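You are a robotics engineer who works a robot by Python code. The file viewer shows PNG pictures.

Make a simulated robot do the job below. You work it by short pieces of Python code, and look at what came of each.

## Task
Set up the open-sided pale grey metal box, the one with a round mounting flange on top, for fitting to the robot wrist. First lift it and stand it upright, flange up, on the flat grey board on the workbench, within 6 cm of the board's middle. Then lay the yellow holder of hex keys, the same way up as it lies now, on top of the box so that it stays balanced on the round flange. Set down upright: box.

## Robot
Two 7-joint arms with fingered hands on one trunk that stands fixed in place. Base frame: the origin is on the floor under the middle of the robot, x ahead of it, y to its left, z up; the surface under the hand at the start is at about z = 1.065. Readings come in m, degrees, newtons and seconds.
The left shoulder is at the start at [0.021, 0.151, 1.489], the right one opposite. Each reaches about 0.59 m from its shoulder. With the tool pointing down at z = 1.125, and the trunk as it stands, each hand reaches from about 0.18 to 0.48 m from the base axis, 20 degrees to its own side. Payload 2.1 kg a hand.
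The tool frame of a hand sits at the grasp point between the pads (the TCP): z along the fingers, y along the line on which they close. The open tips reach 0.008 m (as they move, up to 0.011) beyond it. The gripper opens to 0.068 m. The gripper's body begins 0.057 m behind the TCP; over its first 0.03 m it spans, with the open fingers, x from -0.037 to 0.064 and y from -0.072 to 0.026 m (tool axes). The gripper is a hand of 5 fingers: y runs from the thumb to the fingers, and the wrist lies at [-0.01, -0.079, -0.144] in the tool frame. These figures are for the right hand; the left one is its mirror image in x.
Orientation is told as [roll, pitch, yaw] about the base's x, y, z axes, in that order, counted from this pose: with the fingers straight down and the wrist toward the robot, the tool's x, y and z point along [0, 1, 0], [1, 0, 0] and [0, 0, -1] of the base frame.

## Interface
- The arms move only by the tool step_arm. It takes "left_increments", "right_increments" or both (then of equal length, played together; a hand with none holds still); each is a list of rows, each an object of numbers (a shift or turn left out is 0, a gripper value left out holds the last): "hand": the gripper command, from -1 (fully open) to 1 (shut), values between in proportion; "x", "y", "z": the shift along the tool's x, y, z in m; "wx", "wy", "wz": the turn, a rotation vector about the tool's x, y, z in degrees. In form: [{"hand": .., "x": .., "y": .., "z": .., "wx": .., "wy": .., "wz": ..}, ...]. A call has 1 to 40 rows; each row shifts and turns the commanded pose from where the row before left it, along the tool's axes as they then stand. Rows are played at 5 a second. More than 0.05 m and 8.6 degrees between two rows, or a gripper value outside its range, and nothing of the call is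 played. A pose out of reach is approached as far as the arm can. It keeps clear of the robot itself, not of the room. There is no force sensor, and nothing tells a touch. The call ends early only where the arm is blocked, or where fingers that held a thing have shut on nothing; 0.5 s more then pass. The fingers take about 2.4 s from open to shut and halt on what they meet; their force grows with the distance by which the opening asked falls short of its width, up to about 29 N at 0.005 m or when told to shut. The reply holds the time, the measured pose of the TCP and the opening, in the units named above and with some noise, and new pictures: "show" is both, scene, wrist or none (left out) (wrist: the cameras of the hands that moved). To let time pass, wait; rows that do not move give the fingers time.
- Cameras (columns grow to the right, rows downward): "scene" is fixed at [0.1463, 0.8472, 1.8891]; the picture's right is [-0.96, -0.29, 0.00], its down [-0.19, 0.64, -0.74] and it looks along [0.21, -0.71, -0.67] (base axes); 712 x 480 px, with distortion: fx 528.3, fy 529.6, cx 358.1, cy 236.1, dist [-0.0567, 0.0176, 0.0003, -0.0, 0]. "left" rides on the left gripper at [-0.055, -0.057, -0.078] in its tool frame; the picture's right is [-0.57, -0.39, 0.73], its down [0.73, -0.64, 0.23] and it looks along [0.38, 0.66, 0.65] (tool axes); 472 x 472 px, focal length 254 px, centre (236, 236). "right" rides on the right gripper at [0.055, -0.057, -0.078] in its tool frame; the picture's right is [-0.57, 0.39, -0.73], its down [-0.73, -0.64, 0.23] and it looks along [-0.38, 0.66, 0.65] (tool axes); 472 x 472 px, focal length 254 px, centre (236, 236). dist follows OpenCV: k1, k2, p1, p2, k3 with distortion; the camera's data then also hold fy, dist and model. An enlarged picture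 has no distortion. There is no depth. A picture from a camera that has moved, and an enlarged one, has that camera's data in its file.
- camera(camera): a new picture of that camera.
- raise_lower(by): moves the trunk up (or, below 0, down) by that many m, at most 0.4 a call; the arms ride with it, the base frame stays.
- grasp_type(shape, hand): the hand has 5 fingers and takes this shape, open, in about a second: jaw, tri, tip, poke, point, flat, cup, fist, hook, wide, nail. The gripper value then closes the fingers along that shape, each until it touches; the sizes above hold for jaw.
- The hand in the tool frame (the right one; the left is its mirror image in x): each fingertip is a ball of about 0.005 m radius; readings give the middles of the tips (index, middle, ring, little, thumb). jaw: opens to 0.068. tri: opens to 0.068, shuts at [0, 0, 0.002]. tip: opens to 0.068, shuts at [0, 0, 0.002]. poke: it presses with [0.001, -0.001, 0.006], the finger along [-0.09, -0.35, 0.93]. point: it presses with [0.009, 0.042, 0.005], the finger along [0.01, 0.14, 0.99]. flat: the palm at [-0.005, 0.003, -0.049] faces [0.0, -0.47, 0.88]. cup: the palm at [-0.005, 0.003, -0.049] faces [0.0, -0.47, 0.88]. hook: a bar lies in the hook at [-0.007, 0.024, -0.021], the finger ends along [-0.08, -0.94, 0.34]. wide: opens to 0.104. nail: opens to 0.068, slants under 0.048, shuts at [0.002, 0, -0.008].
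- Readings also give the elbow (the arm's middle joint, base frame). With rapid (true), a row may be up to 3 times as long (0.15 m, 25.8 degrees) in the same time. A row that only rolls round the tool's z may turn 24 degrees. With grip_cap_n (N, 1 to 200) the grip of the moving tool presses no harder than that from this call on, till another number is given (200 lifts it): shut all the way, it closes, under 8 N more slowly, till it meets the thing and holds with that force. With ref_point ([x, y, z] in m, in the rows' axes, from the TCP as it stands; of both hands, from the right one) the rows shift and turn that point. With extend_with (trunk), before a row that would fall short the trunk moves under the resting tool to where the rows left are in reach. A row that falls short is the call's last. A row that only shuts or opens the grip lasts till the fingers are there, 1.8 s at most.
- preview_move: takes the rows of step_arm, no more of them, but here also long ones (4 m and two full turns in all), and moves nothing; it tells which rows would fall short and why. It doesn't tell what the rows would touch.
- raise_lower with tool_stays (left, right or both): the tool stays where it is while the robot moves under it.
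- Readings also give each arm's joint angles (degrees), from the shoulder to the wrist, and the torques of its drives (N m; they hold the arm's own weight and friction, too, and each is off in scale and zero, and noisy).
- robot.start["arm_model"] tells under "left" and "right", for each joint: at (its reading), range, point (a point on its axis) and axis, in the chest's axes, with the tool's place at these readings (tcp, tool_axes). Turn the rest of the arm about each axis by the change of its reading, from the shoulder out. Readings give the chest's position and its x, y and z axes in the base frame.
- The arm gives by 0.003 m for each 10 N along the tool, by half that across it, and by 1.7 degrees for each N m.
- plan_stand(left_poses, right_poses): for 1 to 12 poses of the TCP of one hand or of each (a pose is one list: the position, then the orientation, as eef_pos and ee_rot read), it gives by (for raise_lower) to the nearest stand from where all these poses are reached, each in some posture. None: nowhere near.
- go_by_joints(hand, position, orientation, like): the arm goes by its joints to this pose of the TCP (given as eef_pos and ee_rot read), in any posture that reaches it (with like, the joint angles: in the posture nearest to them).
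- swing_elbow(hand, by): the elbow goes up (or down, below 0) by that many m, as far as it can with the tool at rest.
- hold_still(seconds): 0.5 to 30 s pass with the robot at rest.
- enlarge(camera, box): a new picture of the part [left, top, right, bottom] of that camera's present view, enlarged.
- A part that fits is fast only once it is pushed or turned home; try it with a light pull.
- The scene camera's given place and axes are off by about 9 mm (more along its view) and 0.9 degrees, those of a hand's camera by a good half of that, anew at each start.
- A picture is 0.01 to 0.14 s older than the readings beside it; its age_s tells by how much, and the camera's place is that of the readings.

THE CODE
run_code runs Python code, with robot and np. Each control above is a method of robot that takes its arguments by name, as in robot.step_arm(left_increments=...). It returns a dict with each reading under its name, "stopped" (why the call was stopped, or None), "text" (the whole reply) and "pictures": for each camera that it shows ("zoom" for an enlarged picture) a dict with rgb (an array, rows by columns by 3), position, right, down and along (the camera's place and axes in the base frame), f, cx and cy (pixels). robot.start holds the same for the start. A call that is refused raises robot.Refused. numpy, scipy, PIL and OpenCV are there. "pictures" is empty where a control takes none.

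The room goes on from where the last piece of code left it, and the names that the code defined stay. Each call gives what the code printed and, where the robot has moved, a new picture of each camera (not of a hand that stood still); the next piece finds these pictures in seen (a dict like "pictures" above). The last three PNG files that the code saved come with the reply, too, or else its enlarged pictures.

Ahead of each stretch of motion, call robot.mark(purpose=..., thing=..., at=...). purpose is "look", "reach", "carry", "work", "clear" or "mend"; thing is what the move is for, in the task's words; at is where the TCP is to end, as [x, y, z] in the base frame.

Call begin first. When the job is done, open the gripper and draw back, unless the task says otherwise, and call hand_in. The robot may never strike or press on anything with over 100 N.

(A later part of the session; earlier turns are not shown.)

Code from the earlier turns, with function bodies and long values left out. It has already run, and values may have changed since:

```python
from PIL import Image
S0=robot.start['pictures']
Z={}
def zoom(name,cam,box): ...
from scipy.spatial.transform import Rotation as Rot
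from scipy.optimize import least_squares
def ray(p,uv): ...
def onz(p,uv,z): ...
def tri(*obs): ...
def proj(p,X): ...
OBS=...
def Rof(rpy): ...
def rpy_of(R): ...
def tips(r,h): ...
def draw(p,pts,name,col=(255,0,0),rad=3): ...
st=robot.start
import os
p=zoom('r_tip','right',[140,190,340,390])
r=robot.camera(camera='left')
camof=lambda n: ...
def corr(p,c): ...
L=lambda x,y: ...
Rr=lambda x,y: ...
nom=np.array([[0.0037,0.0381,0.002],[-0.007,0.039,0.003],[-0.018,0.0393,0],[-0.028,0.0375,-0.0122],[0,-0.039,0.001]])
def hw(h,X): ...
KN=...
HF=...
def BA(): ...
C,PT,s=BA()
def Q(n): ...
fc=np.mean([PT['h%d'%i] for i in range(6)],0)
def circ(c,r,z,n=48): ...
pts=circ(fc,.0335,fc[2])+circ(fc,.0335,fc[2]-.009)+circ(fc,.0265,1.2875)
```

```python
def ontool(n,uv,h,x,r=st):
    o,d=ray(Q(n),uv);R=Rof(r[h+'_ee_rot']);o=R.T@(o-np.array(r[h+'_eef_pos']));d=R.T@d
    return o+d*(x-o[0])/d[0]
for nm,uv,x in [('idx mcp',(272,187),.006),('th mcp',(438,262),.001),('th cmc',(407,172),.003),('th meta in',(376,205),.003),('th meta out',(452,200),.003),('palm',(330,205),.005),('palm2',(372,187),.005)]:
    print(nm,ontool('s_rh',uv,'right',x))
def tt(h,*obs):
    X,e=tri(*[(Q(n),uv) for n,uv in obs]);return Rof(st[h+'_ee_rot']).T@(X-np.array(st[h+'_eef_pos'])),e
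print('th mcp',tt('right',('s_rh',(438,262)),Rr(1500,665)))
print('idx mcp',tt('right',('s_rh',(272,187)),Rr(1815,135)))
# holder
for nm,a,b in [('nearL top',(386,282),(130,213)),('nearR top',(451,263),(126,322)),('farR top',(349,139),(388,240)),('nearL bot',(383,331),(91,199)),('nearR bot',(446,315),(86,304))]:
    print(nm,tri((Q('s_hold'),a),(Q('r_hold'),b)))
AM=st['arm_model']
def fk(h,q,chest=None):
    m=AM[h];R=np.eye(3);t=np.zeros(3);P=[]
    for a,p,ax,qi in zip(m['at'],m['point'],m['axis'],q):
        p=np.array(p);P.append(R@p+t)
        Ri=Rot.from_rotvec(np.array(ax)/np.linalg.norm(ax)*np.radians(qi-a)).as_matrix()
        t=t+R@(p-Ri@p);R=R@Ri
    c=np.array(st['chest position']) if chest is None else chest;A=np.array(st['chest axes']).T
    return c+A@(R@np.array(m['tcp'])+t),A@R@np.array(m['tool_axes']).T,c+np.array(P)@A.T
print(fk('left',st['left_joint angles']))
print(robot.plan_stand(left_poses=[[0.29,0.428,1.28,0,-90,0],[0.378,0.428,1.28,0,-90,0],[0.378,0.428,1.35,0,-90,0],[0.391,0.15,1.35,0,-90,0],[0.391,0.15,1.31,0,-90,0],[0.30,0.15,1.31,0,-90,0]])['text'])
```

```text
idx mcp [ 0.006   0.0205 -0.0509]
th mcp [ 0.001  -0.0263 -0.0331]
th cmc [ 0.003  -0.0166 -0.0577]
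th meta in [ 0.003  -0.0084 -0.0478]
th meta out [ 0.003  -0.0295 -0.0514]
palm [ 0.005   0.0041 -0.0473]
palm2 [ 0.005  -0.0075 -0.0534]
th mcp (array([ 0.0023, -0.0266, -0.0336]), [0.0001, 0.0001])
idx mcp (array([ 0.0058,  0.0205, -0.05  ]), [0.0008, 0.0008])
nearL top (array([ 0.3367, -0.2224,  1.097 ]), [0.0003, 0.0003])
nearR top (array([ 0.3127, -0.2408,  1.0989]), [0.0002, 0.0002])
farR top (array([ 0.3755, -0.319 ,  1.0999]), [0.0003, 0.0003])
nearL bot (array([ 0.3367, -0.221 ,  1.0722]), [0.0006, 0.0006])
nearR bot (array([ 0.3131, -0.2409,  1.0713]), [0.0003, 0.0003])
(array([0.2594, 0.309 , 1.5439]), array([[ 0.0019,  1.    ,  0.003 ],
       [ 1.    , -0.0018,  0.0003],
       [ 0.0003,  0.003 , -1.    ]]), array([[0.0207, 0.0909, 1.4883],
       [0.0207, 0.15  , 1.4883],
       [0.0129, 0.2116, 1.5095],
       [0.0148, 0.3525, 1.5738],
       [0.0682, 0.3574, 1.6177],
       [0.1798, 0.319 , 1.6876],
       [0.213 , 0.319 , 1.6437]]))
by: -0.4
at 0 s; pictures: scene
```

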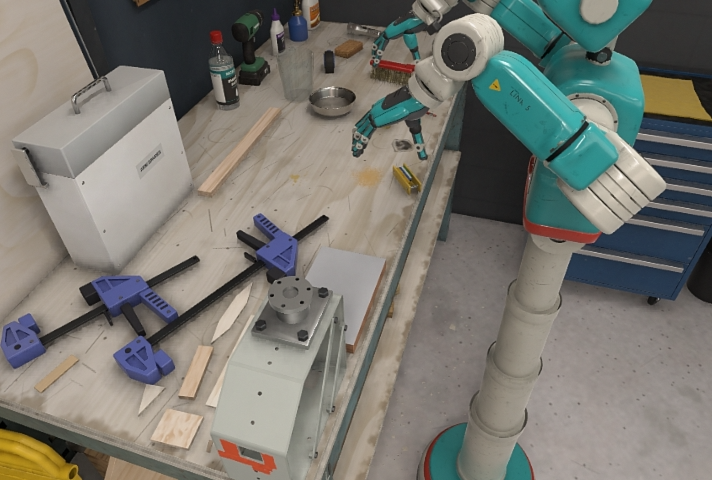

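```python
def ik(h,p,R,dz=0,q0=None,w=0.0005):
    m=AM[h];lo,hi=np.array(m['range']).T
    q0=np.array(m['at'] if q0 is None else q0,float);ch=np.array(st['chest position'])+[0,0,dz]
    def f(q):
        a,b,_=fk(h,q,ch)
        return np.concatenate([(a-p)*100,Rot.from_matrix(b@R.T).as_rotvec()*30,(q-q0)*w])
    s=least_squares(f,np.clip(q0,lo+1,hi-1),bounds=(lo,hi),max_nfev=60)
    return s.x,np.linalg.norm(s.fun[:6]),fk(h,s.x,ch)[2]
import warnings;warnings.filterwarnings('ignore')
def ps(R,pts,h='left'):
    return robot.plan_stand(**{h+'_poses':[list(map(float,p))+list(map(float,rpy_of(R))) for p in pts]})['text']
Rz=lambda a:Rot.from_euler('z',a,degrees=True).as_matrix()
Rx=lambda a:Rot.from_euler('x',a,degrees=True).as_matrix()
Ry=lambda a:Rot.from_euler('y',a,degrees=True).as_matrix()
RC=Rof([0,-90,0])
pts=[[0.30,0.428,1.28],[0.378,0.428,1.28],[0.378,0.428,1.34],[0.391,0.15,1.34],[0.391,0.15,1.31],[0.32,0.15,1.31]]
for nm,R in [('palm down',RC),('palm up',Rx(180)@RC),('shake',Rx(-90)@RC),('top',Rof([0,0,90])),('top0',Rof([0,0,0]))]:
    print(nm,[ps(R,[p]) for p in pts],ps(R,pts))
for dz in (-.15,-.25,-.35):
    q=[0,30,0,90,90,0,0]
    for p in pts:
        q,e,P=ik('left',np.array(p),RC,dz,q);print(dz,p,q.round(0),round(e,2),P[3],P[5])
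```

```text
palm down ['by: -0.2', 'by: -0.3', 'by: -0.2', 'by: 0.0', 'by: -0.1', 'by: 0.0'] by: -0.4
palm up ['by: 0.0', 'by: -0.1', 'by: -0.1', 'by: 0.0', 'by: 0.0', 'by: 0.0'] by: 0.0
shake ['by: 0.0', 'by: -0.1', 'by: 0.0', 'by: -0.1', 'by: -0.1', 'by: -0.1'] by: -0.1
top ['by: 0.0', 'by: -0.1', 'by: 0.0', 'by: 0.0', 'by: 0.0', 'by: 0.0'] by: None
top0 ['by: -0.1', 'by: -0.1', 'by: 0.0', 'by: 0.0', 'by: 0.0', 'by: 0.0'] by: None
-0.15 [0.3, 0.428, 1.28] [-37.  61.  31.  84.  47.  52.  26.] 0.0 [-0.0191  0.347   1.2491] [0.1561 0.4379 1.2008]
-0.15 [0.378, 0.428, 1.28] [ 7. 59.  2. 64. 33. 47. 33.] 0.0 [0.0596 0.3385 1.232 ] [0.2341 0.4379 1.2008]
-0.15 [0.378, 0.428, 1.34] [ 3. 66. 10. 74. 37. 36. 33.] 0.0 [0.0506 0.3508 1.2539] [0.2341 0.4379 1.2608]
-0.15 [0.391, 0.15, 1.34] [ 21.  40. -26. 125. 115.  40. -89.] 0.0 [0.1041 0.2816 1.1832] [0.2472 0.1599 1.2607]
-0.15 [0.391, 0.15, 1.31] [ 17.  39. -28. 121. 103.  41. -79.] 0.0 [0.0924 0.2795 1.1757] [0.2471 0.1599 1.2308]
-0.15 [0.32, 0.15, 1.31] [ -1.  48. -25. 141. 102.  49. -83.] 0.0 [0.042  0.3052 1.1841] [0.1762 0.1599 1.2308]
-0.25 [0.3, 0.428, 1.28] [-44.  63.  58.  95.  43.  31.  36.] 0.0 [-0.0265  0.3539  1.171 ] [0.1561 0.4379 1.2008]
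-0.25 [0.378, 0.428, 1.28] [-56.  90.  46.  77.  78.  48.  17.] 0.0 [0.0461 0.3684 1.2341] [0.2341 0.4379 1.2008]
-0.25 [0.378, 0.428, 1.34] [-48.  89.  55.  78.  69.  33.  24.] 0.0 [0.0443 0.3686 1.2396] [0.2341 0.4379 1.2608]
-0.25 [0.391, 0.15, 1.34] [-55. 121.  56. 129. 149.  78. -63.] 0.0 [0.1369 0.3257 1.3015] [0.2471 0.1599 1.2608]
-0.25 [0.391, 0.15, 1.31] [-61. 122.  54. 129. 142.  82. -61.] 0.0 [0.1439 0.3246 1.2902] [0.2471 0.1599 1.2308]
-0.25 [0.32, 0.15, 1.31] [-66. 112.  60. 144. 138.  85. -71.] 2.19 [0.1191 0.3444 1.2678] [0.1987 0.1621 1.2264]
-0.35 [0.3, 0.428, 1.28] [ 12.  59.  50.  94. 109. -30. -43.] 0.0 [0.0562 0.3476 1.0486] [0.1561 0.4379 1.2008]
-0.35 [0.378, 0.428, 1.28] [ 44.  54.  23.  75. 108. -30. -58.] 0.0 [0.1201 0.3335 1.069 ] [0.2341 0.4379 1.2008]
-0.35 [0.378, 0.428, 1.34] [ 66.  59.   7.  67. 100. -32. -49.] 0.0 [0.132  0.3383 1.1161] [0.2341 0.4379 1.2608]
-0.35 [0.391, 0.15, 1.34] [ 62.   2.   1. 119.   3. -54.  -0.] 0.0 [0.2255 0.158  1.0587] [0.2471 0.1599 1.2608]
-0.35 [0.391, 0.15, 1.31] [ 54.   2.   2. 123.   3. -50.  -0.] 0.0 [0.2123 0.1578 1.0306] [0.2471 0.1599 1.2308]
-0.35 [0.32, 0.15, 1.31] [ 54.   2.   2. 143.   3. -70.   1.] 0.0 [0.2123 0.1602 1.0308] [0.1761 0.1599 1.2308]
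at 0 s; pictures: scene
```

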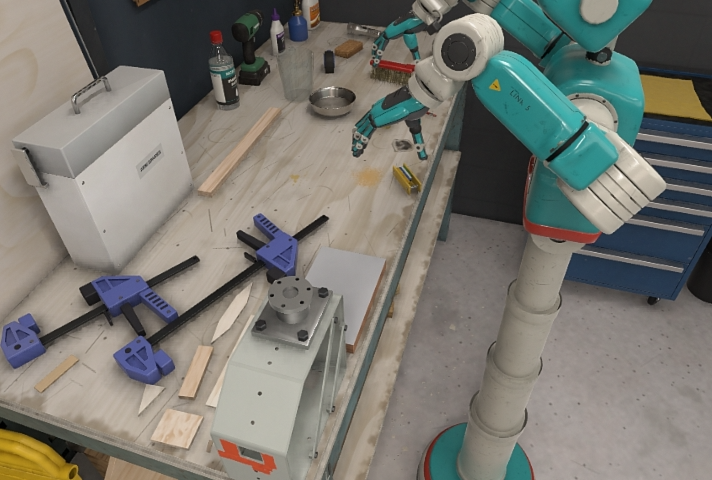

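```python
from scipy.interpolate import CubicSpline,PchipInterpolator
def rows_from(poses,hands=None):
    rows=[]
    for i in range(1,len(poses)):
        (p0,Ra),(p1,Rb)=poses[i-1],poses[i]
        d=Ra.T@(np.array(p1)-p0);w=np.degrees(Rot.from_matrix(Ra.T@Rb).as_rotvec())
        r=dict(zip(['x','y','z','wx','wy','wz'],[round(float(v),5) for v in list(d)+list(w)]))
        if hands is not None and hands[i-1] is not None: r['hand']=float(hands[i-1])
        rows.append(r)
    return rows
def pose(r,h): return np.array(r[h+'_eef_pos']),Rof(r[h+'_ee_rot'])
def bez(P,t):
    P=[np.array(p,float) for p in P]
    while len(P)>1:P=[a*(1-t)+b*t for a,b in zip(P[:-1],P[1:])]
    return P[0]
def ease(t,a=.2):
    t=np.clip(t,0,1);v=1/(1-a)
    return v*t*t/(2*a) if t<a else (1-v*(1-t)**2/(2*a) if t>1-a else v*(t-a/2))
def rint(Ra,Rb,t,long=False):
    v=Rot.from_matrix(Rb@Ra.T).as_rotvec()
    if long: v=v*(1-2*np.pi/np.linalg.norm(v))
    return Rot.from_rotvec(v*t).as_matrix()@Ra
RU=Ry(-5)@Rx(180)@RC;print(RU)
p0,Rs=pose(st,'left')
pre=np.array([0.305,0.451,1.274])
rest=[[0.378,0.451,1.274],[0.378,0.451,1.345],[0.385,0.31,1.345],[0.391,0.175,1.345],[0.391,0.175,1.303],[0.315,0.175,1.303],[0.30,0.30,1.32]]
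for lg in (False,True):
    n=28
    P=[(bez([p0,[0.29,0.42,1.48],[0.285,0.451,1.33],pre],ease(i/n)),rint(Rs,RU,ease(i/n,.15),lg)) for i in range(n+1)]
    P2=P+[(np.array(p),RU) for p in rest]
    print(lg,rows_from(P)[10]);print(robot.preview_move(left_increments=rows_from(P2))['text'])
    q=st['left_joint angles']
    for i,(p,R) in enumerate(P2):
        q,e,J=ik('left',p,R,0,q)
        if i%4==0 or i>n: print(i,p,q.round(0),round(e,2),J[3],J[5])
```

```text
[[-0.      0.0872  0.9962]
 [-1.     -0.      0.    ]
 [ 0.     -0.9962  0.0872]]
False {'x': -0.00368, 'y': -0.00015, 'z': 0.01539, 'wx': 0.00486, 'wy': 5.57841, 'wz': 5.10272}
left hand would fall short: row 32, 33, 34, 35 (row 32: joint 5 at its end (1 is at the shoulder); short by 0.011 m and 0.0 degrees; another posture of the arm reaches the last pose; with extend_with the robot looks for a place from which the rows are in reach)
left fingertips at the last pose, as now bent (base frame): [[0.303, 0.302, 1.283], [0.305, 0.291, 1.282], [0.302, 0.28, 1.282], [0.289, 0.27, 1.283], [0.296, 0.298, 1.36]]
0 [0.264  0.3131 1.5424] [ 19. 111.  17. 100. 109. -84.  15.] 0.0 [0.0171 0.3517 1.5757] [0.1851 0.3231 1.6864]
4 [0.2686 0.3326 1.5294] [ 19. 108.  15. 100. 104. -84.   0.] 0.0 [0.0202 0.3557 1.566 ] [0.1902 0.3293 1.6741]
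8 [0.2778 0.3758 1.4871] [ 25.  83.  19. 106.  78. -97. -32.] 0.0 [0.0501 0.3678 1.4825] [0.1933 0.346  1.6251]
12 [0.2842 0.4095 1.4338] [  6.  63.  40. 112.  60. -96. -72.] 0.0 [0.0489 0.3519 1.406 ] [0.1854 0.3614 1.5562]
16 [0.2891 0.4322 1.378 ] [ -10.   50.   47.  113.   55.  -79. -112.] 0.0 [0.0155 0.3287 1.3603] [0.1717 0.3789 1.4802]
20 [0.2944 0.4454 1.3259] [ -20.   43.   46.  104.   61.  -59. -155.] 0.0 [-0.0121  0.313   1.3445] [0.1592 0.4015 1.4087]
24 [0.3015 0.4506 1.2858] [ -66.   73.   39.   95.   83.   -6. -172.] 1.84 [-0.0152  0.3637  1.4509] [0.1584 0.409  1.3555]
28 [0.305 0.451 1.274] [ -61.   78.   28.   81.    3.   15. -103.] 0.0 [0.0034 0.3664 1.4535] [0.1548 0.4411 1.3404]
29 [0.378 0.451 1.274] [ -66.  114.   -0.   70.   82.   30. -142.] 1.41 [0.1134 0.349  1.5015] [0.2215 0.434  1.3519]
30 [0.378 0.451 1.345] [ -45.  121.  -20.   74.   78.   32. -131.] 0.0 [0.1133 0.3409 1.5461] [0.2278 0.4411 1.4114]
31 [0.385 0.31  1.345] [ -44.  147.  -21.  112.  135.   42. -172.] 0.75 [0.1624 0.2766 1.599 ] [0.2358 0.3077 1.4121]
32 [0.391 0.175 1.345] [ -43.  147.   -7.  115.  137.   34. -172.] 9.17 [0.1642 0.2714 1.6025] [0.2591 0.2564 1.4234]
33 [0.391 0.175 1.303] [ -56.  147.   -4.  109.  137.   40. -172.] 9.39 [0.187  0.2703 1.5673] [0.2603 0.258  1.3782]
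34 [0.315 0.175 1.303] [ -50.  147.  -19.  127.  132.   56. -172.] 10.72 [0.1736 0.2758 1.584 ] [0.1902 0.2678 1.3817]
35 [0.3  0.3  1.32] [ -49.  147.  -36.  127.  128.   67. -172.] 2.6 [0.1663 0.2815 1.5876] [0.1536 0.3153 1.3876]
True {'x': 0.0118, 'y': 0.00921, 'z': 0.00513, 'wx': -0.00486, 'wy': -5.5826, 'wz': -5.10655}
every row is in reach
left fingertips at the last pose, as now bent (base frame): [[0.303, 0.302, 1.283], [0.304, 0.291, 1.282], [0.301, 0.28, 1.282], [0.289, 0.27, 1.283], [0.295, 0.298, 1.36]]
0 [0.264  0.3131 1.5424] [ 19. 111.  17. 100. 109. -84.  15.] 0.0 [0.0171 0.3517 1.5757] [0.1851 0.3231 1.6864]
4 [0.2686 0.3326 1.5294] [ 23. 105.  12.  95. 107. -85.  22.] 0.0 [0.0201 0.3597 1.5544] [0.1869 0.3555 1.6704]
8 [0.2778 0.3758 1.4871] [  26.   77.   26.   87.   85. -102.   37.] 0.0 [0.0572 0.3656 1.4655] [0.1839 0.42   1.6147]
12 [0.2842 0.4095 1.4338] [  17.   63.   43.   81.   74. -102.   49.] 0.0 [0.0627 0.3519 1.4121] [0.1725 0.4631 1.542 ]
16 [0.2891 0.4322 1.378 ] [ 12.  50.  53.  78.  67. -96.  64.] 0.0 [0.0605 0.3309 1.3699] [0.1588 0.4806 1.466 ]
20 [0.2944 0.4454 1.3259] [ 10.  39.  59.  76.  61. -89.  82.] 0.0 [0.0612 0.3035 1.3362] [0.1498 0.4755 1.3983]
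24 [0.3015 0.4506 1.2858] [ 12.  28.  63.  78.  54. -83. 104.] 0.0 [0.0694 0.2722 1.3122] [0.1507 0.4542 1.3516]
28 [0.305 0.451 1.274] [ 14.  23.  64.  81.  50. -81. 117.] 0.0 [0.0765 0.2571 1.3046] [0.1548 0.4412 1.3404]
29 [0.378 0.451 1.274] [ 28.  27.  54.  62.  43. -70. 115.] 0.0 [0.1212 0.2684 1.3326] [0.2278 0.4412 1.3404]
30 [0.378 0.451 1.345] [ 32.  30.  51.  74.  39. -82. 128.] 0.0 [0.1292 0.2764 1.3448] [0.2278 0.4412 1.4114]
31 [0.385 0.31  1.345] [ 17.  10.  34. 114.  29. -82. 154.] 0.0 [0.1024 0.2036 1.2913] [0.2348 0.3002 1.4114]
32 [0.391 0.175 1.345] [ 12. -10.  10. 127.   1. -80. 166.] 0.0 [0.0912 0.1168 1.2827] [0.2408 0.1652 1.4114]
33 [0.391 0.175 1.303] [  6. -10.  11. 121.   3. -68. 164.] 0.0 [0.0671 0.1161 1.2761] [0.2408 0.1652 1.3694]
34 [0.315 0.175 1.303] [-13. -12.  11. 141.   7. -70. 163.] 0.0 [-0.0057  0.1098  1.2738] [0.1648 0.1652 1.3694]
35 [0.3  0.3  1.32] [-10.  10.  41. 133.  42. -76. 159.] 0.0 [0.0024 0.2042 1.276 ] [0.1498 0.2902 1.3864]
at 0 s; pictures: scene
```

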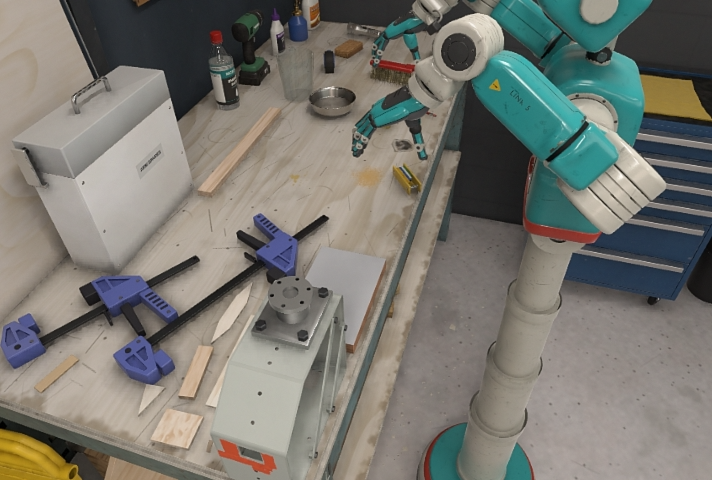

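```python
n=26
P=[(bez([p0,[0.28,0.42,1.48],[0.28,0.451,1.31],pre],ease(i/n)),rint(Rs,RU,ease(i/n,.15),True)) for i in range(n+1)]
cor=np.array([[x,y,z] for x in(-.016,.038) for y in(-.044,.048) for z in(-.085,.007)]+[[-.075,-.075,-.06]])
worst=max((p+cor@R.T)[:,0][(p+cor@R.T)[:,2]<1.34].max(initial=0) for p,R in P);print('max x below 1.34',worst)
assert worst<0.322
rows=rows_from(P,[-1+0.95*min(1,(i+1)/20) for i in range(n)])
print(max(np.linalg.norm([r['wx'],r['wy'],r['wz']]) for r in rows))
robot.mark(purpose='reach',thing='box',at=[0.378,0.451,1.274])
r1=robot.step_arm(left_increments=rows);print(r1['text'])
CL=P[-1]
```

```text
max x below 1.34 0.3178016390428494
8.14785877242604
time: 6.4
left_eef_pos: [0.3016, 0.4516, 1.2751]
left_ee_rot: [-180.0, 85.0, 0.1]
left_finger_gap: 0.036
left_shape: jaw
left_fingertips: [[-0.0046, 0.0227, 0.0025], [0.0065, 0.0226, 0.0026], [0.0181, 0.0225, 0.0001], [0.0284, 0.0221, -0.0073], [0.0006, -0.0223, 0.0021]]
left_joint angles: [10.5, 22.5, 63.6, 84.2, 52.0, -80.6, 119.2]
left_joint torques: [2.02, 4.26, 0.0, 2.34, 0.29, 0.17, -0.03]
left_elbow: [0.0665, 0.2555, 1.2995]
right_eef_pos: [0.3289, 0.0104, 1.5168]
right_ee_rot: [-0.1, 0.0, -0.2]
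right_finger_gap: 0.0677
right_shape: jaw
right_fingertips: [[0.0033, 0.0381, 0.0025], [-0.0067, 0.039, 0.0031], [-0.0179, 0.0395, 0.0], [-0.0278, 0.0374, -0.0113], [-0.0004, -0.0394, 0.0014]]
right_joint angles: [118.5, 16.8, -78.6, 95.5, -97.6, 99.6, -102.7]
right_joint torques: [5.07, 0.66, 2.04, -0.58, -0.17, 0.0, 0.04]
right_elbow: [0.2076, -0.1889, 1.597]
left joints allow a turn about the tool's z of: [140.0, -50.0]
trunk travel left (down, up): [-0.727, 0.176]
chest position: [0.0054, 0.0016, 1.4881]
chest axes: [[1.0, 0.0, -0.006], [0.0, 1.0, -0.0016], [0.006, 0.0016, 1.0]]
at 6 s; pictures: scene, left
```

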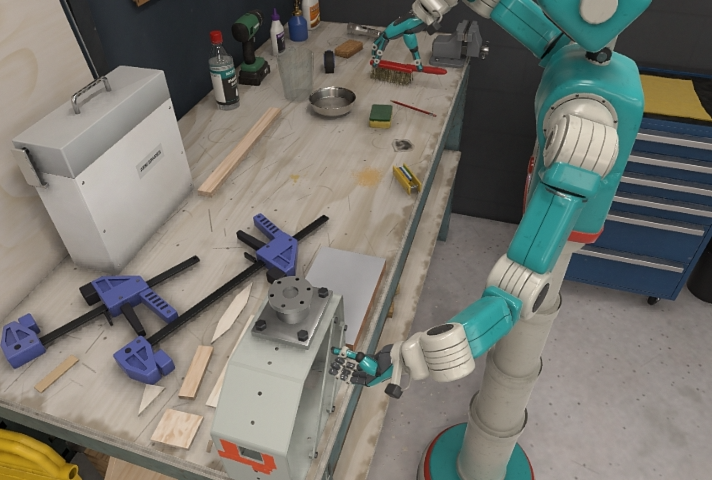

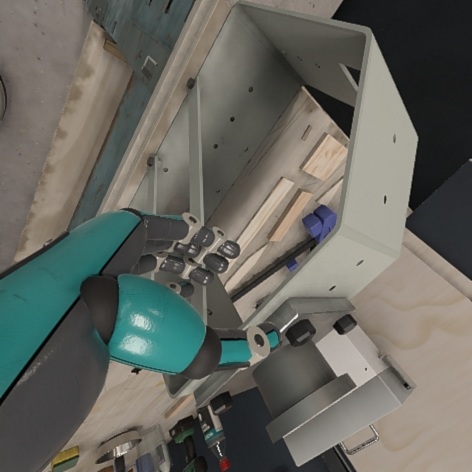

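```python
zoom('l_a','left',[150,180,390,420]);zoom('s_a','scene',[280,300,410,410])
mp=[[0.333,y,1.2758] for y in np.arange(0.33,0.49,0.01)]+[[0.3327,0.4875,1.2758],[0.4458,0.4879,1.2758],PT['pl_nl'],PT['hole1'],PT['hole2'],[0.3564,0.4287,1.296]]+list(tips(r1,'left'))+circ(fc,.0325,fc[2],24)
draw(Q('l_a'),mp,'l_a',rad=1);draw(Q('s_a'),mp,'s_a',rad=1)
Image.open('l_a.png').resize((1100,1100),Image.LANCZOS).save('l_a.png')
Image.open('s_a.png').resize((1424,962),Image.LANCZOS).save('s_a.png')
```

```text
l_a (472, 472, 3) {'position': array([0.2189, 0.5047, 1.3247]), 'right': array([0.6898, 0.5679, 0.4492]), 'down': array([ 0.1749, -0.7328,  0.6577]), 'along': array([ 0.7026, -0.375 , -0.6047]), 'f': 499.8, 'cx': 169.1, 'cy': 110.1, 'age_s': 0.111}
s_a (481, 712, 3) {'position': array([0.1463, 0.8472, 1.8891]), 'right': array([-0.9583, -0.2857,  0.    ]), 'down': array([-0.1908,  0.6399, -0.7444]), 'along': array([ 0.2127, -0.7134, -0.6677]), 'f': 2293.2, 'cx': 413.2, 'cy': -277.1, 'age_s': 0.076}
at 6 s; pictures: l_a.png, s_a.png
```

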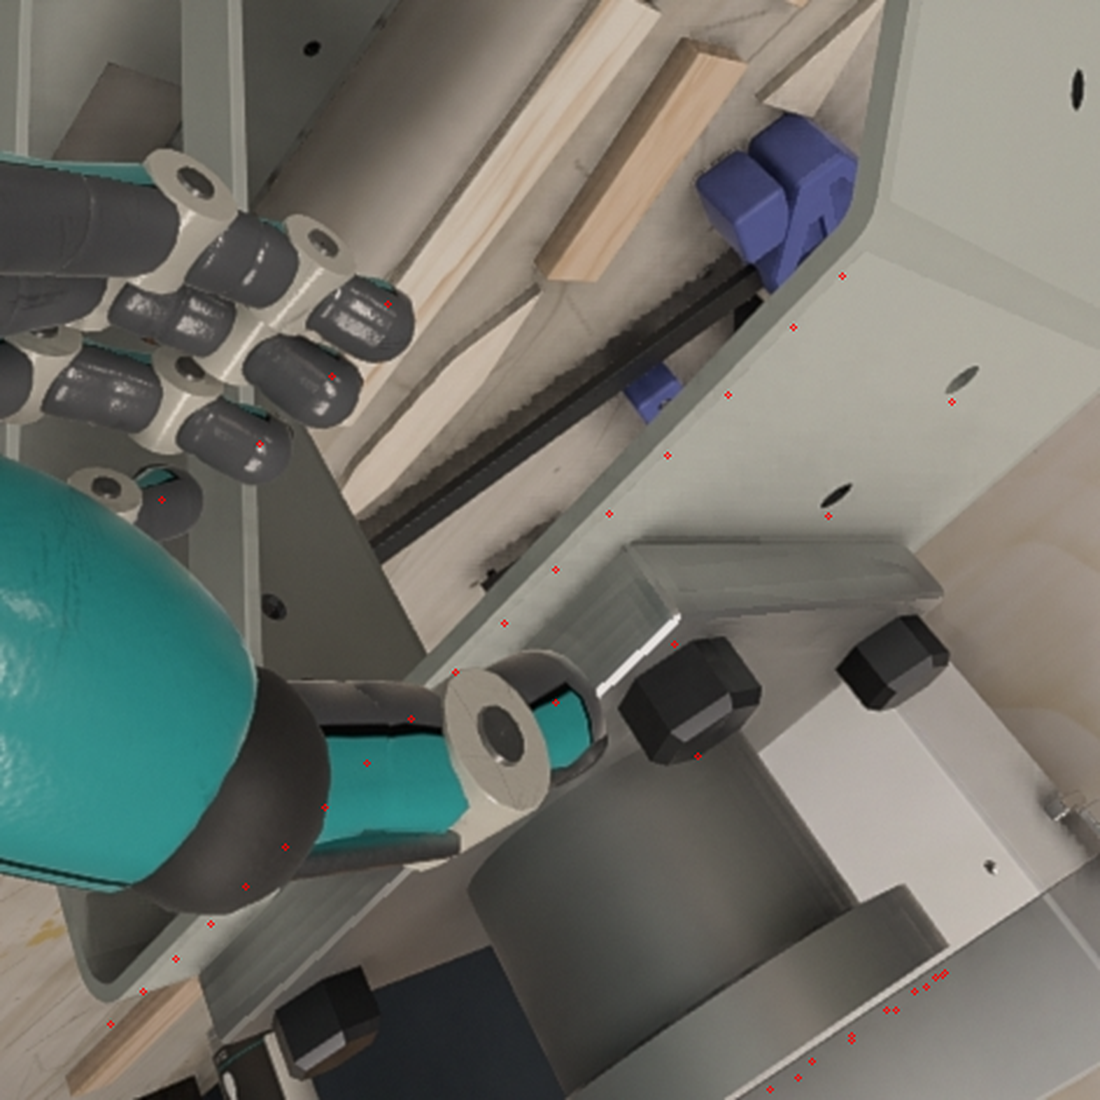

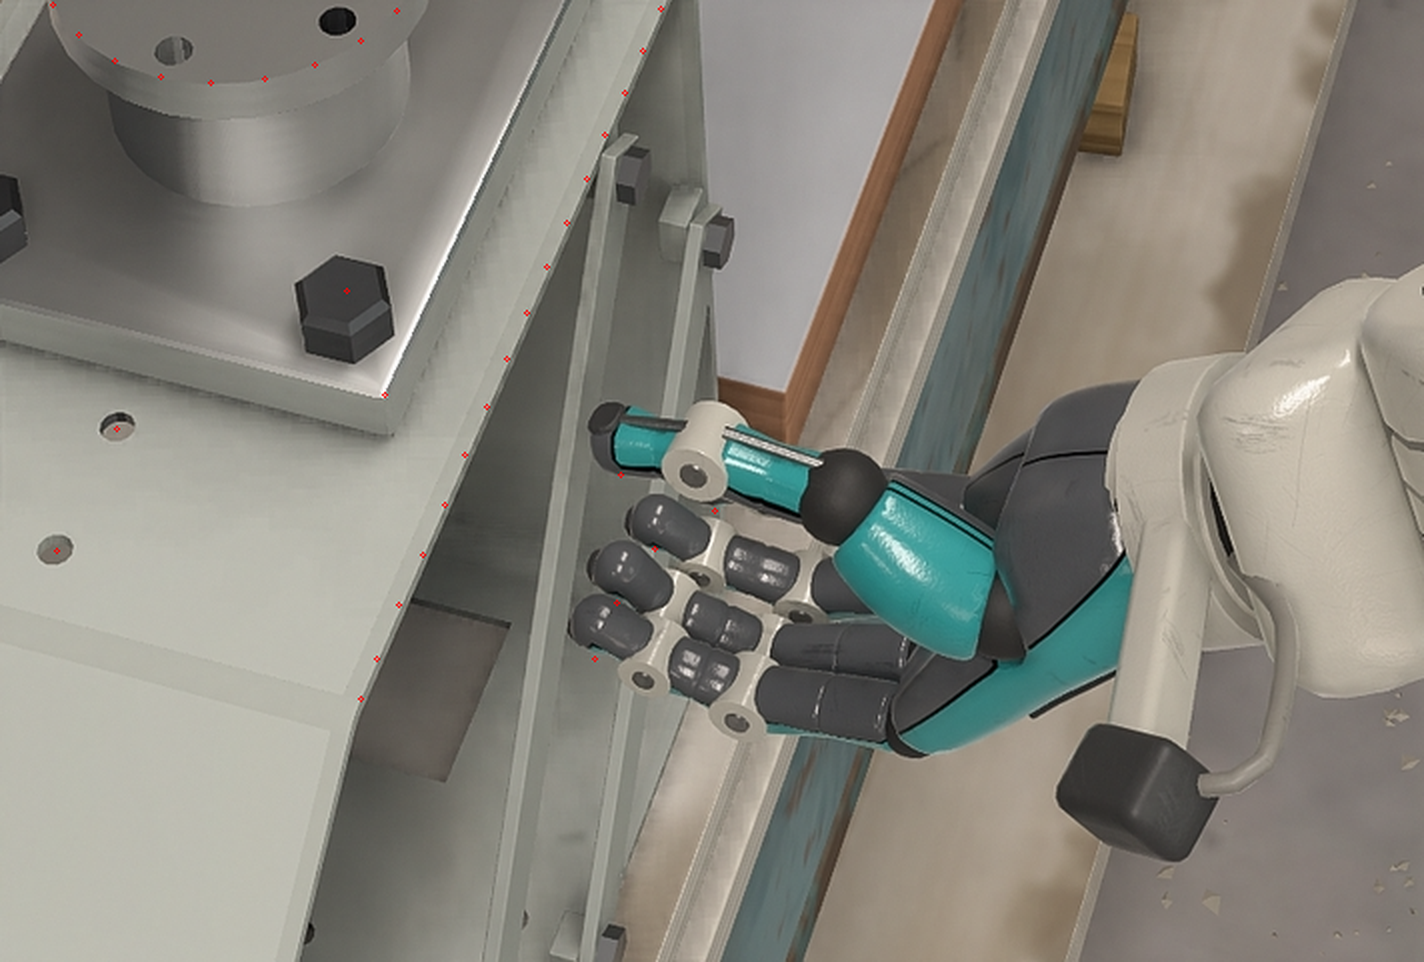

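```python
k=472/1100
lo=[(PT['hole1'],(836*k,495*k)),(PT['hole2'],(962*k,379*k)),(PT['pl_nl'],(679*k,617*k)),(np.array([0.3564,0.4287,1.296]),(706*k,730*k))]
so=[(PT['pip'],(736/2,721/2)),(PT['dip'],(644/2,680/2)),(PT['th'],(693/2,475/2))]
lh=[(196*k,182*k),(323*k,243*k),(501*k,733*k)]
pm,Rm=pose(r1,'left')
def f(x):
    d=x[:3];H=x[3:].reshape(3,3);q=Q('l_a');q['position']=q['position']+d;r=[]
    for X,uv in lo:r+=list(proj(q,X)-uv)
    for X,(a,uv),uv2 in zip(H,so,lh):
        W=pm+d+Rm@X;r+=list(proj(Q('s_a'),W)-uv)+list(proj(q,W)-uv2)+[(X[0]+a[0])/.0005]
    return r
s=least_squares(f,np.concatenate([np.zeros(3)]+[a*[-1,1,1] for a,_ in so]),x_scale=.01);print(s.x.reshape(-1,3),np.abs(s.fun).max())
dL=s.x[:3];q=Q('l_a');q['position']=q['position']+dL
def onx(p,uv,x):
    o,d=ray(p,uv);return o+d*(x-o[0])/d[0]
print(onx(q,(700*k,398*k),.333),onx(q,(690*k,386*k),.333))
print(onz(q,(628*k,545*k),1.2758),onz(q,(905*k,541*k),1.2758),onz(Q('s_a'),(391/2,434/2),1.2758))
print('true tcp',pm+dL)
```

```text
[[ 0.0028 -0.0041  0.0007]
 [-0.0106  0.0246 -0.0252]
 [-0.0091  0.0236 -0.0092]
 [-0.0048 -0.028  -0.0131]] 3.7997953391079933
[0.333  0.4642 1.276 ] [0.333  0.4642 1.2742]
[0.3482 0.4394 1.2758] [0.4368 0.4406 1.2758] [0.3459 0.4397 1.2758]
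true tcp [0.3044 0.4475 1.2758]
at 6 s; pictures: none, as the robot has not moved
```

```python
def line(Cm,d,n,R=None,a=.3):
    p,Ra=Cm;R=Ra if R is None else R
    return [(p+np.array(d)*ease(i/n,a),rint(Ra,R,ease(i/n,a))) for i in range(n+1)]
P=line(CL,[0.0736,0.002,-0.001],8)
r2=robot.step_arm(left_increments=rows_from(P));CL=P[-1]
def show(r,h='left'):
    print('stopped',r['stopped'],'t',r['time'])
    for k_ in ['eef_pos','ee_rot','finger_gap','fingertips','joint angles','joint torques','elbow']:print(k_,r[h+'_'+k_])
    print('chest',r['chest position'])
show(r2)
def zz(name,cam,box,sc=2):
    p=robot.enlarge(camera=cam,box=box)['pictures']['zoom'];Z[name]=p
    im=Image.fromarray(p['rgb']);im.resize((int(im.width*sc),int(im.height*sc)),Image.LANCZOS).save(name+'.png')
zz('l_b','left',[60,160,360,460]);zz('s_b','scene',[240,290,380,400])
```

```text
stopped None t 8.5
eef_pos [0.3757, 0.4516, 1.274]
ee_rot [-179.8, 85.0, 0.4]
finger_gap 0.0361
fingertips [[-0.0046, 0.0227, 0.0025], [0.0065, 0.0226, 0.0026], [0.0181, 0.0225, 0.0001], [0.0284, 0.0221, -0.0073], [0.0006, -0.0223, 0.0021]]
joint angles [24.9, 27.1, 52.6, 65.6, 45.1, -70.2, 118.0]
joint torques [3.9, 4.73, -0.6, 2.3, 0.17, 0.11, 0.03]
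elbow [0.1135, 0.2698, 1.3272]
chest [0.0063, 0.0035, 1.4886]
at 9 s; pictures: scene, left, l_b.png, s_b.png
```

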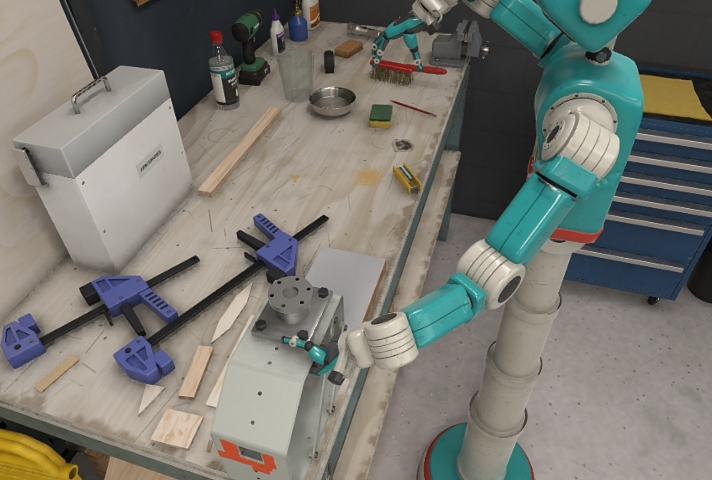

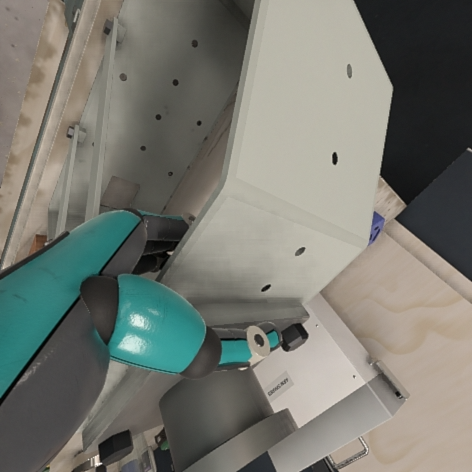

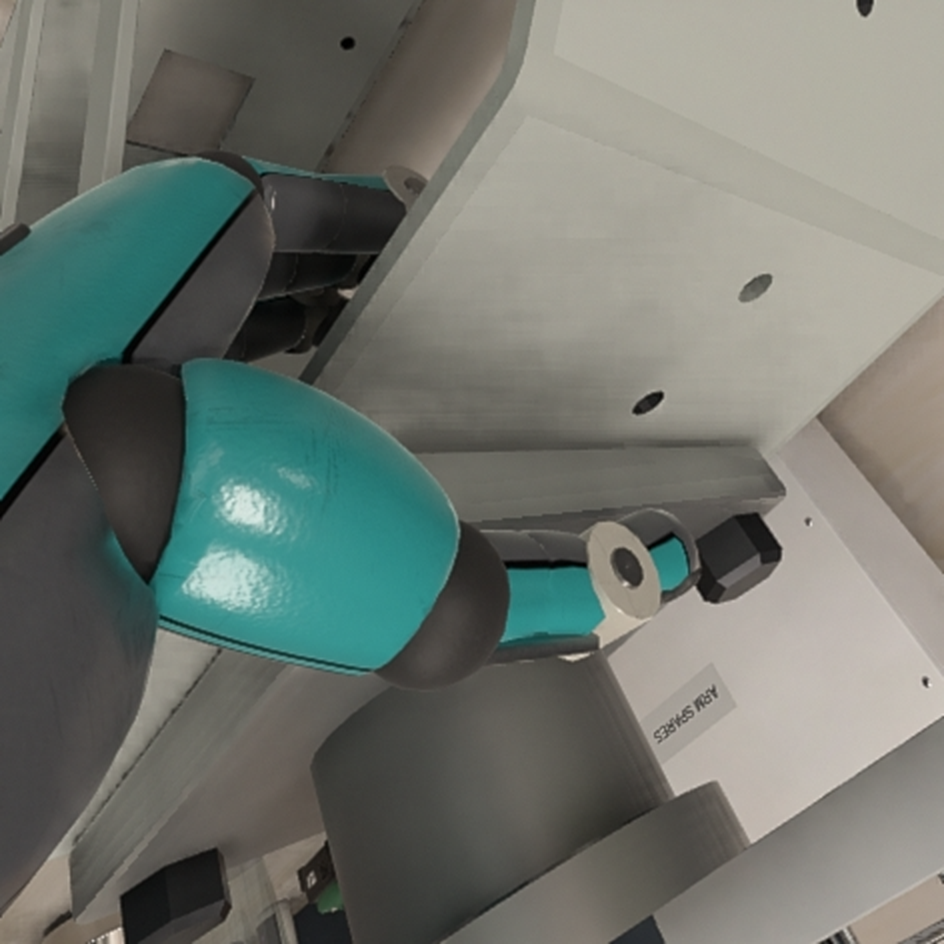

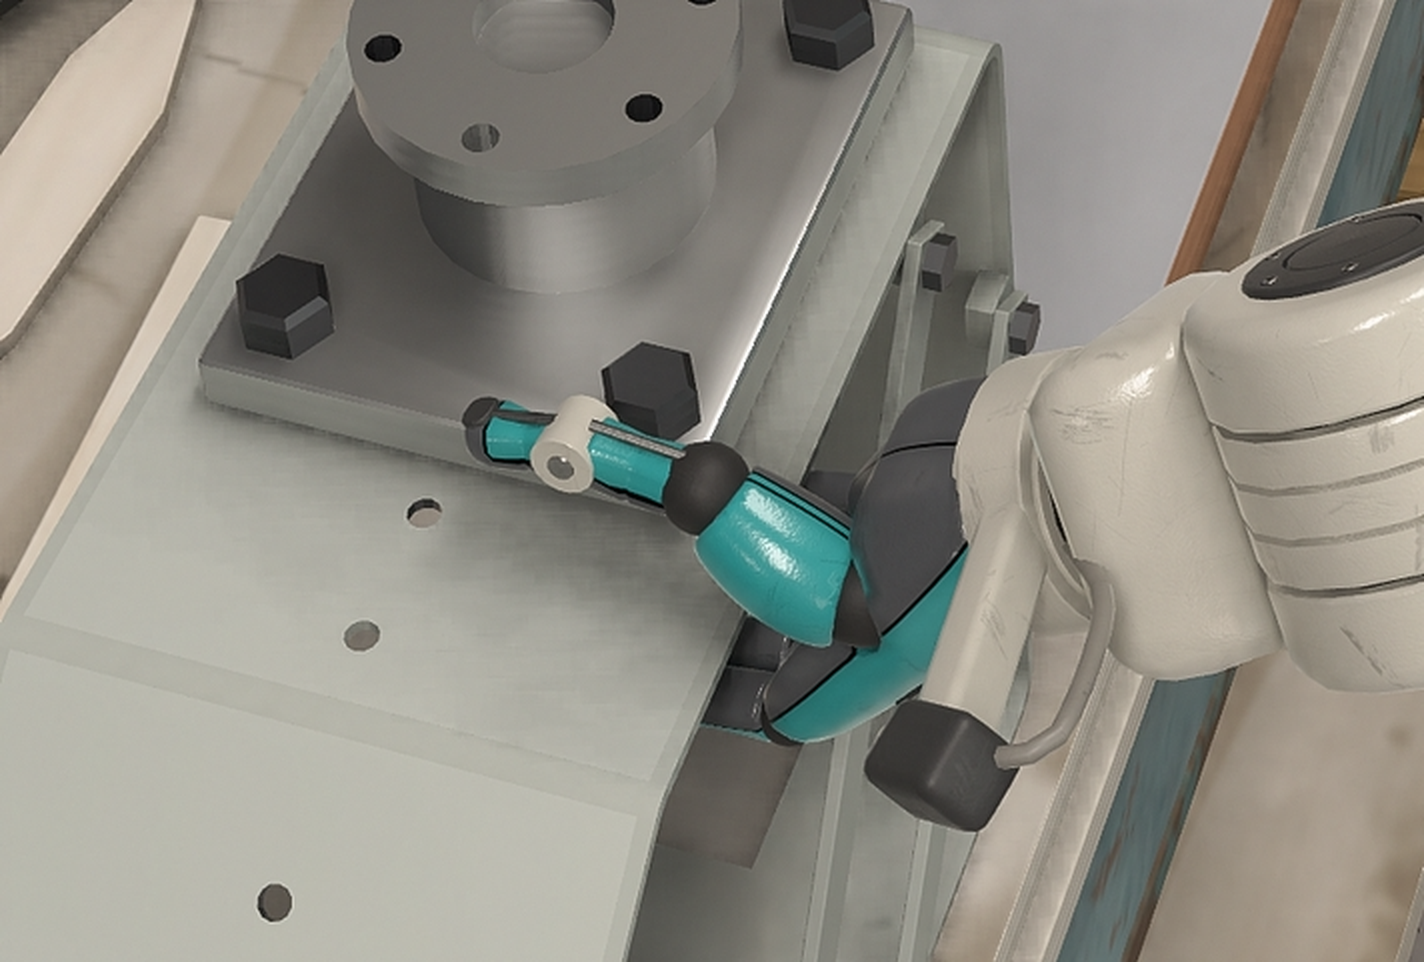

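```python
print('hole1',onz(Q('s_b'),(424/2,513/2),1.2759),'hole2',onz(Q('s_b'),(362/2,636/2),1.2758))
pm,Rm=pose(r2,'left');th=np.array([-0.0048,-0.028,-0.0131])
def f(d):
    q=Q('l_b');q['position']=q['position']+d
    return np.concatenate([proj(q,PT['hole1'])-(324,201.5),proj(q,PT['hole2'])-(377.5,144),proj(Q('s_b'),pm+d+Rm@th)-(561/2,466/2)])
s=least_squares(f,np.zeros(3),x_scale=.01);print(s.x,s.fun,pm+s.x,pm+s.x+Rm@th)
```

```text
hole1 [0.3894 0.4511 1.2759] hole2 [0.3894 0.4759 1.2758]
[ 0.0018 -0.0032 -0.0004] [-0.9022  0.4178  0.9333 -2.1239 -0.1074  1.9865] [0.3775 0.4484 1.2736] [0.362  0.4532 1.3004]
at 9 s; pictures: none, as the robot has not moved
```

```python
P=line(CL,[0.0005,0.001,0.0008],2)
rows=rows_from(P,[0.1,0.25])+[{'hand':1},{'hand':1},{'hand':1}]
r3=robot.step_arm(left_increments=rows);CL=P[-1];show(r3)
zz('l_c','left',[60,160,360,460]);zz('s_c','scene',[240,290,380,400])
```

```text
stopped None t 11.1
eef_pos [0.3786, 0.454, 1.2732]
ee_rot [-177.3, 85.1, 2.8]
finger_gap 0.0011
fingertips [[-0.0039, 0.0022, 0.0014], [0.0069, 0.0035, 0.0019], [0.0178, 0.0032, 0.0], [0.0288, 0.0023, -0.0072], [-0.0011, -0.0037, -0.0005]]
joint angles [25.1, 27.2, 52.5, 65.3, 45.1, -69.9, 117.7]
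joint torques [5.19, 6.61, 0.62, 4.0, 1.0, 0.66, 0.05]
elbow [0.1143, 0.2699, 1.3303]
chest [0.0076, 0.0037, 1.49]
at 11 s; pictures: scene, left, l_c.png, s_c.png
```

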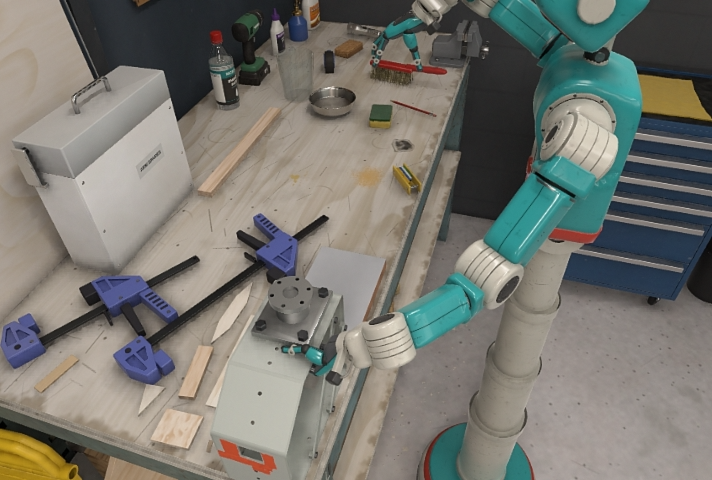

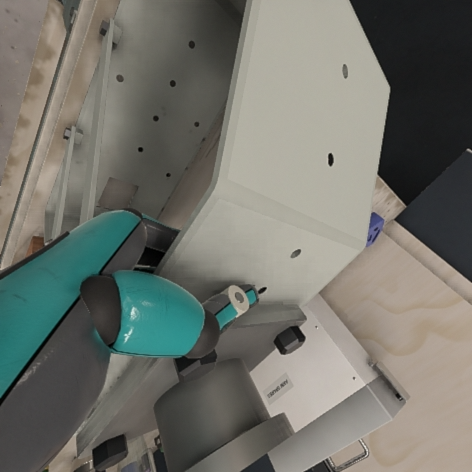

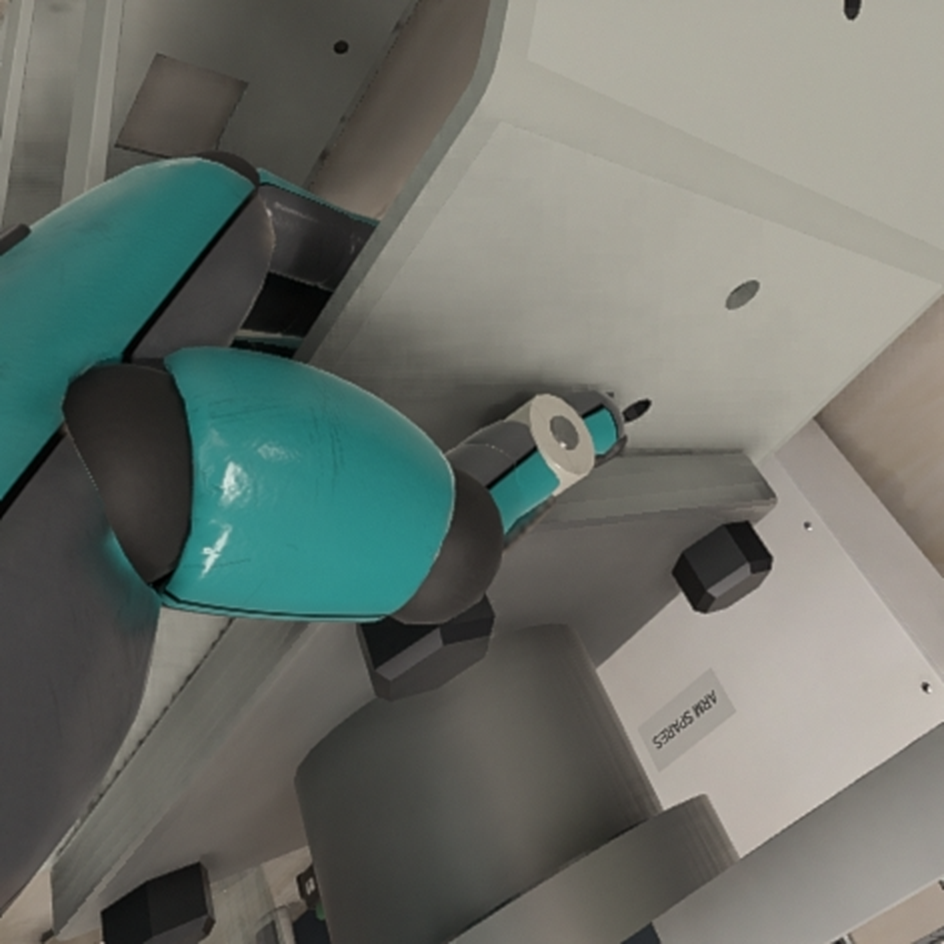

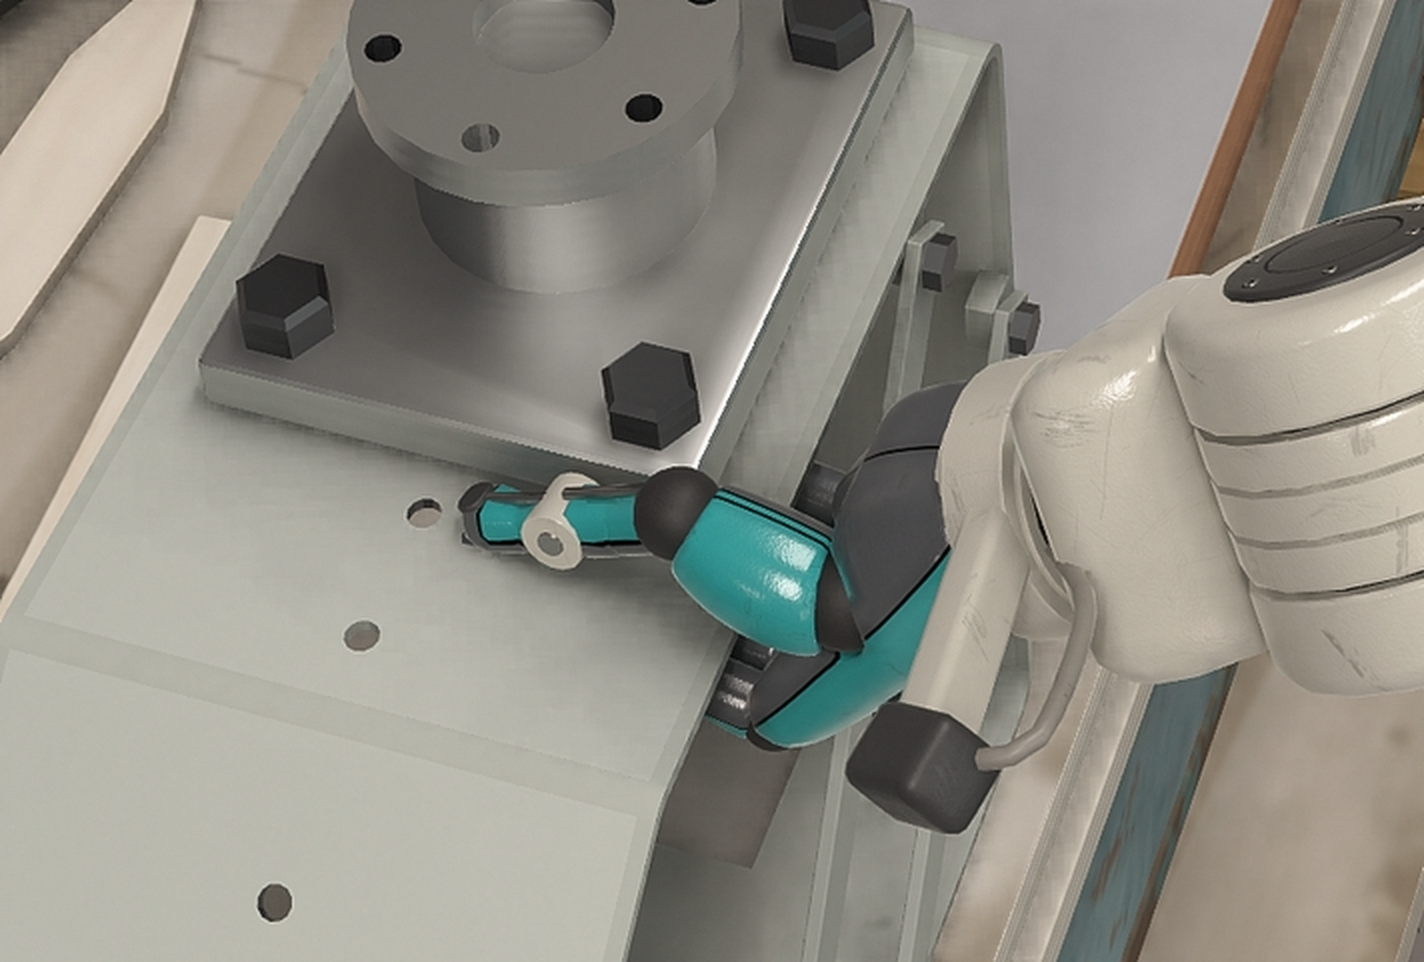

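```python
robot.mark(purpose='carry',thing='box',at=[0.391,0.175,1.303])
P=line(CL,[0,0,0.03],7)
r4=robot.step_arm(left_increments=rows_from(P));CL=P[-1];show(r4)
zz('l_d','left',[60,160,360,460]);zz('s_d','scene',[180,240,420,480])
```

```text
stopped None t 13.0
eef_pos [0.3769, 0.4537, 1.3043]
ee_rot [-169.8, 85.0, 10.4]
finger_gap 0.0007
fingertips [[-0.0039, 0.0038, 0.003], [0.0073, 0.0075, 0.0039], [0.0183, 0.01, 0.0026], [0.0345, 0.0123, -0.0061], [0.0029, -0.0014, -0.0024]]
joint angles [25.0, 27.4, 51.7, 74.6, 43.1, -75.8, 124.4]
joint torques [11.22, 9.84, 0.86, 7.44, 2.93, 2.07, 0.25]
elbow [0.1143, 0.2699, 1.3303]
chest [0.0097, 0.0068, 1.4873]
at 13 s; pictures: scene, left, l_d.png, s_d.png
```

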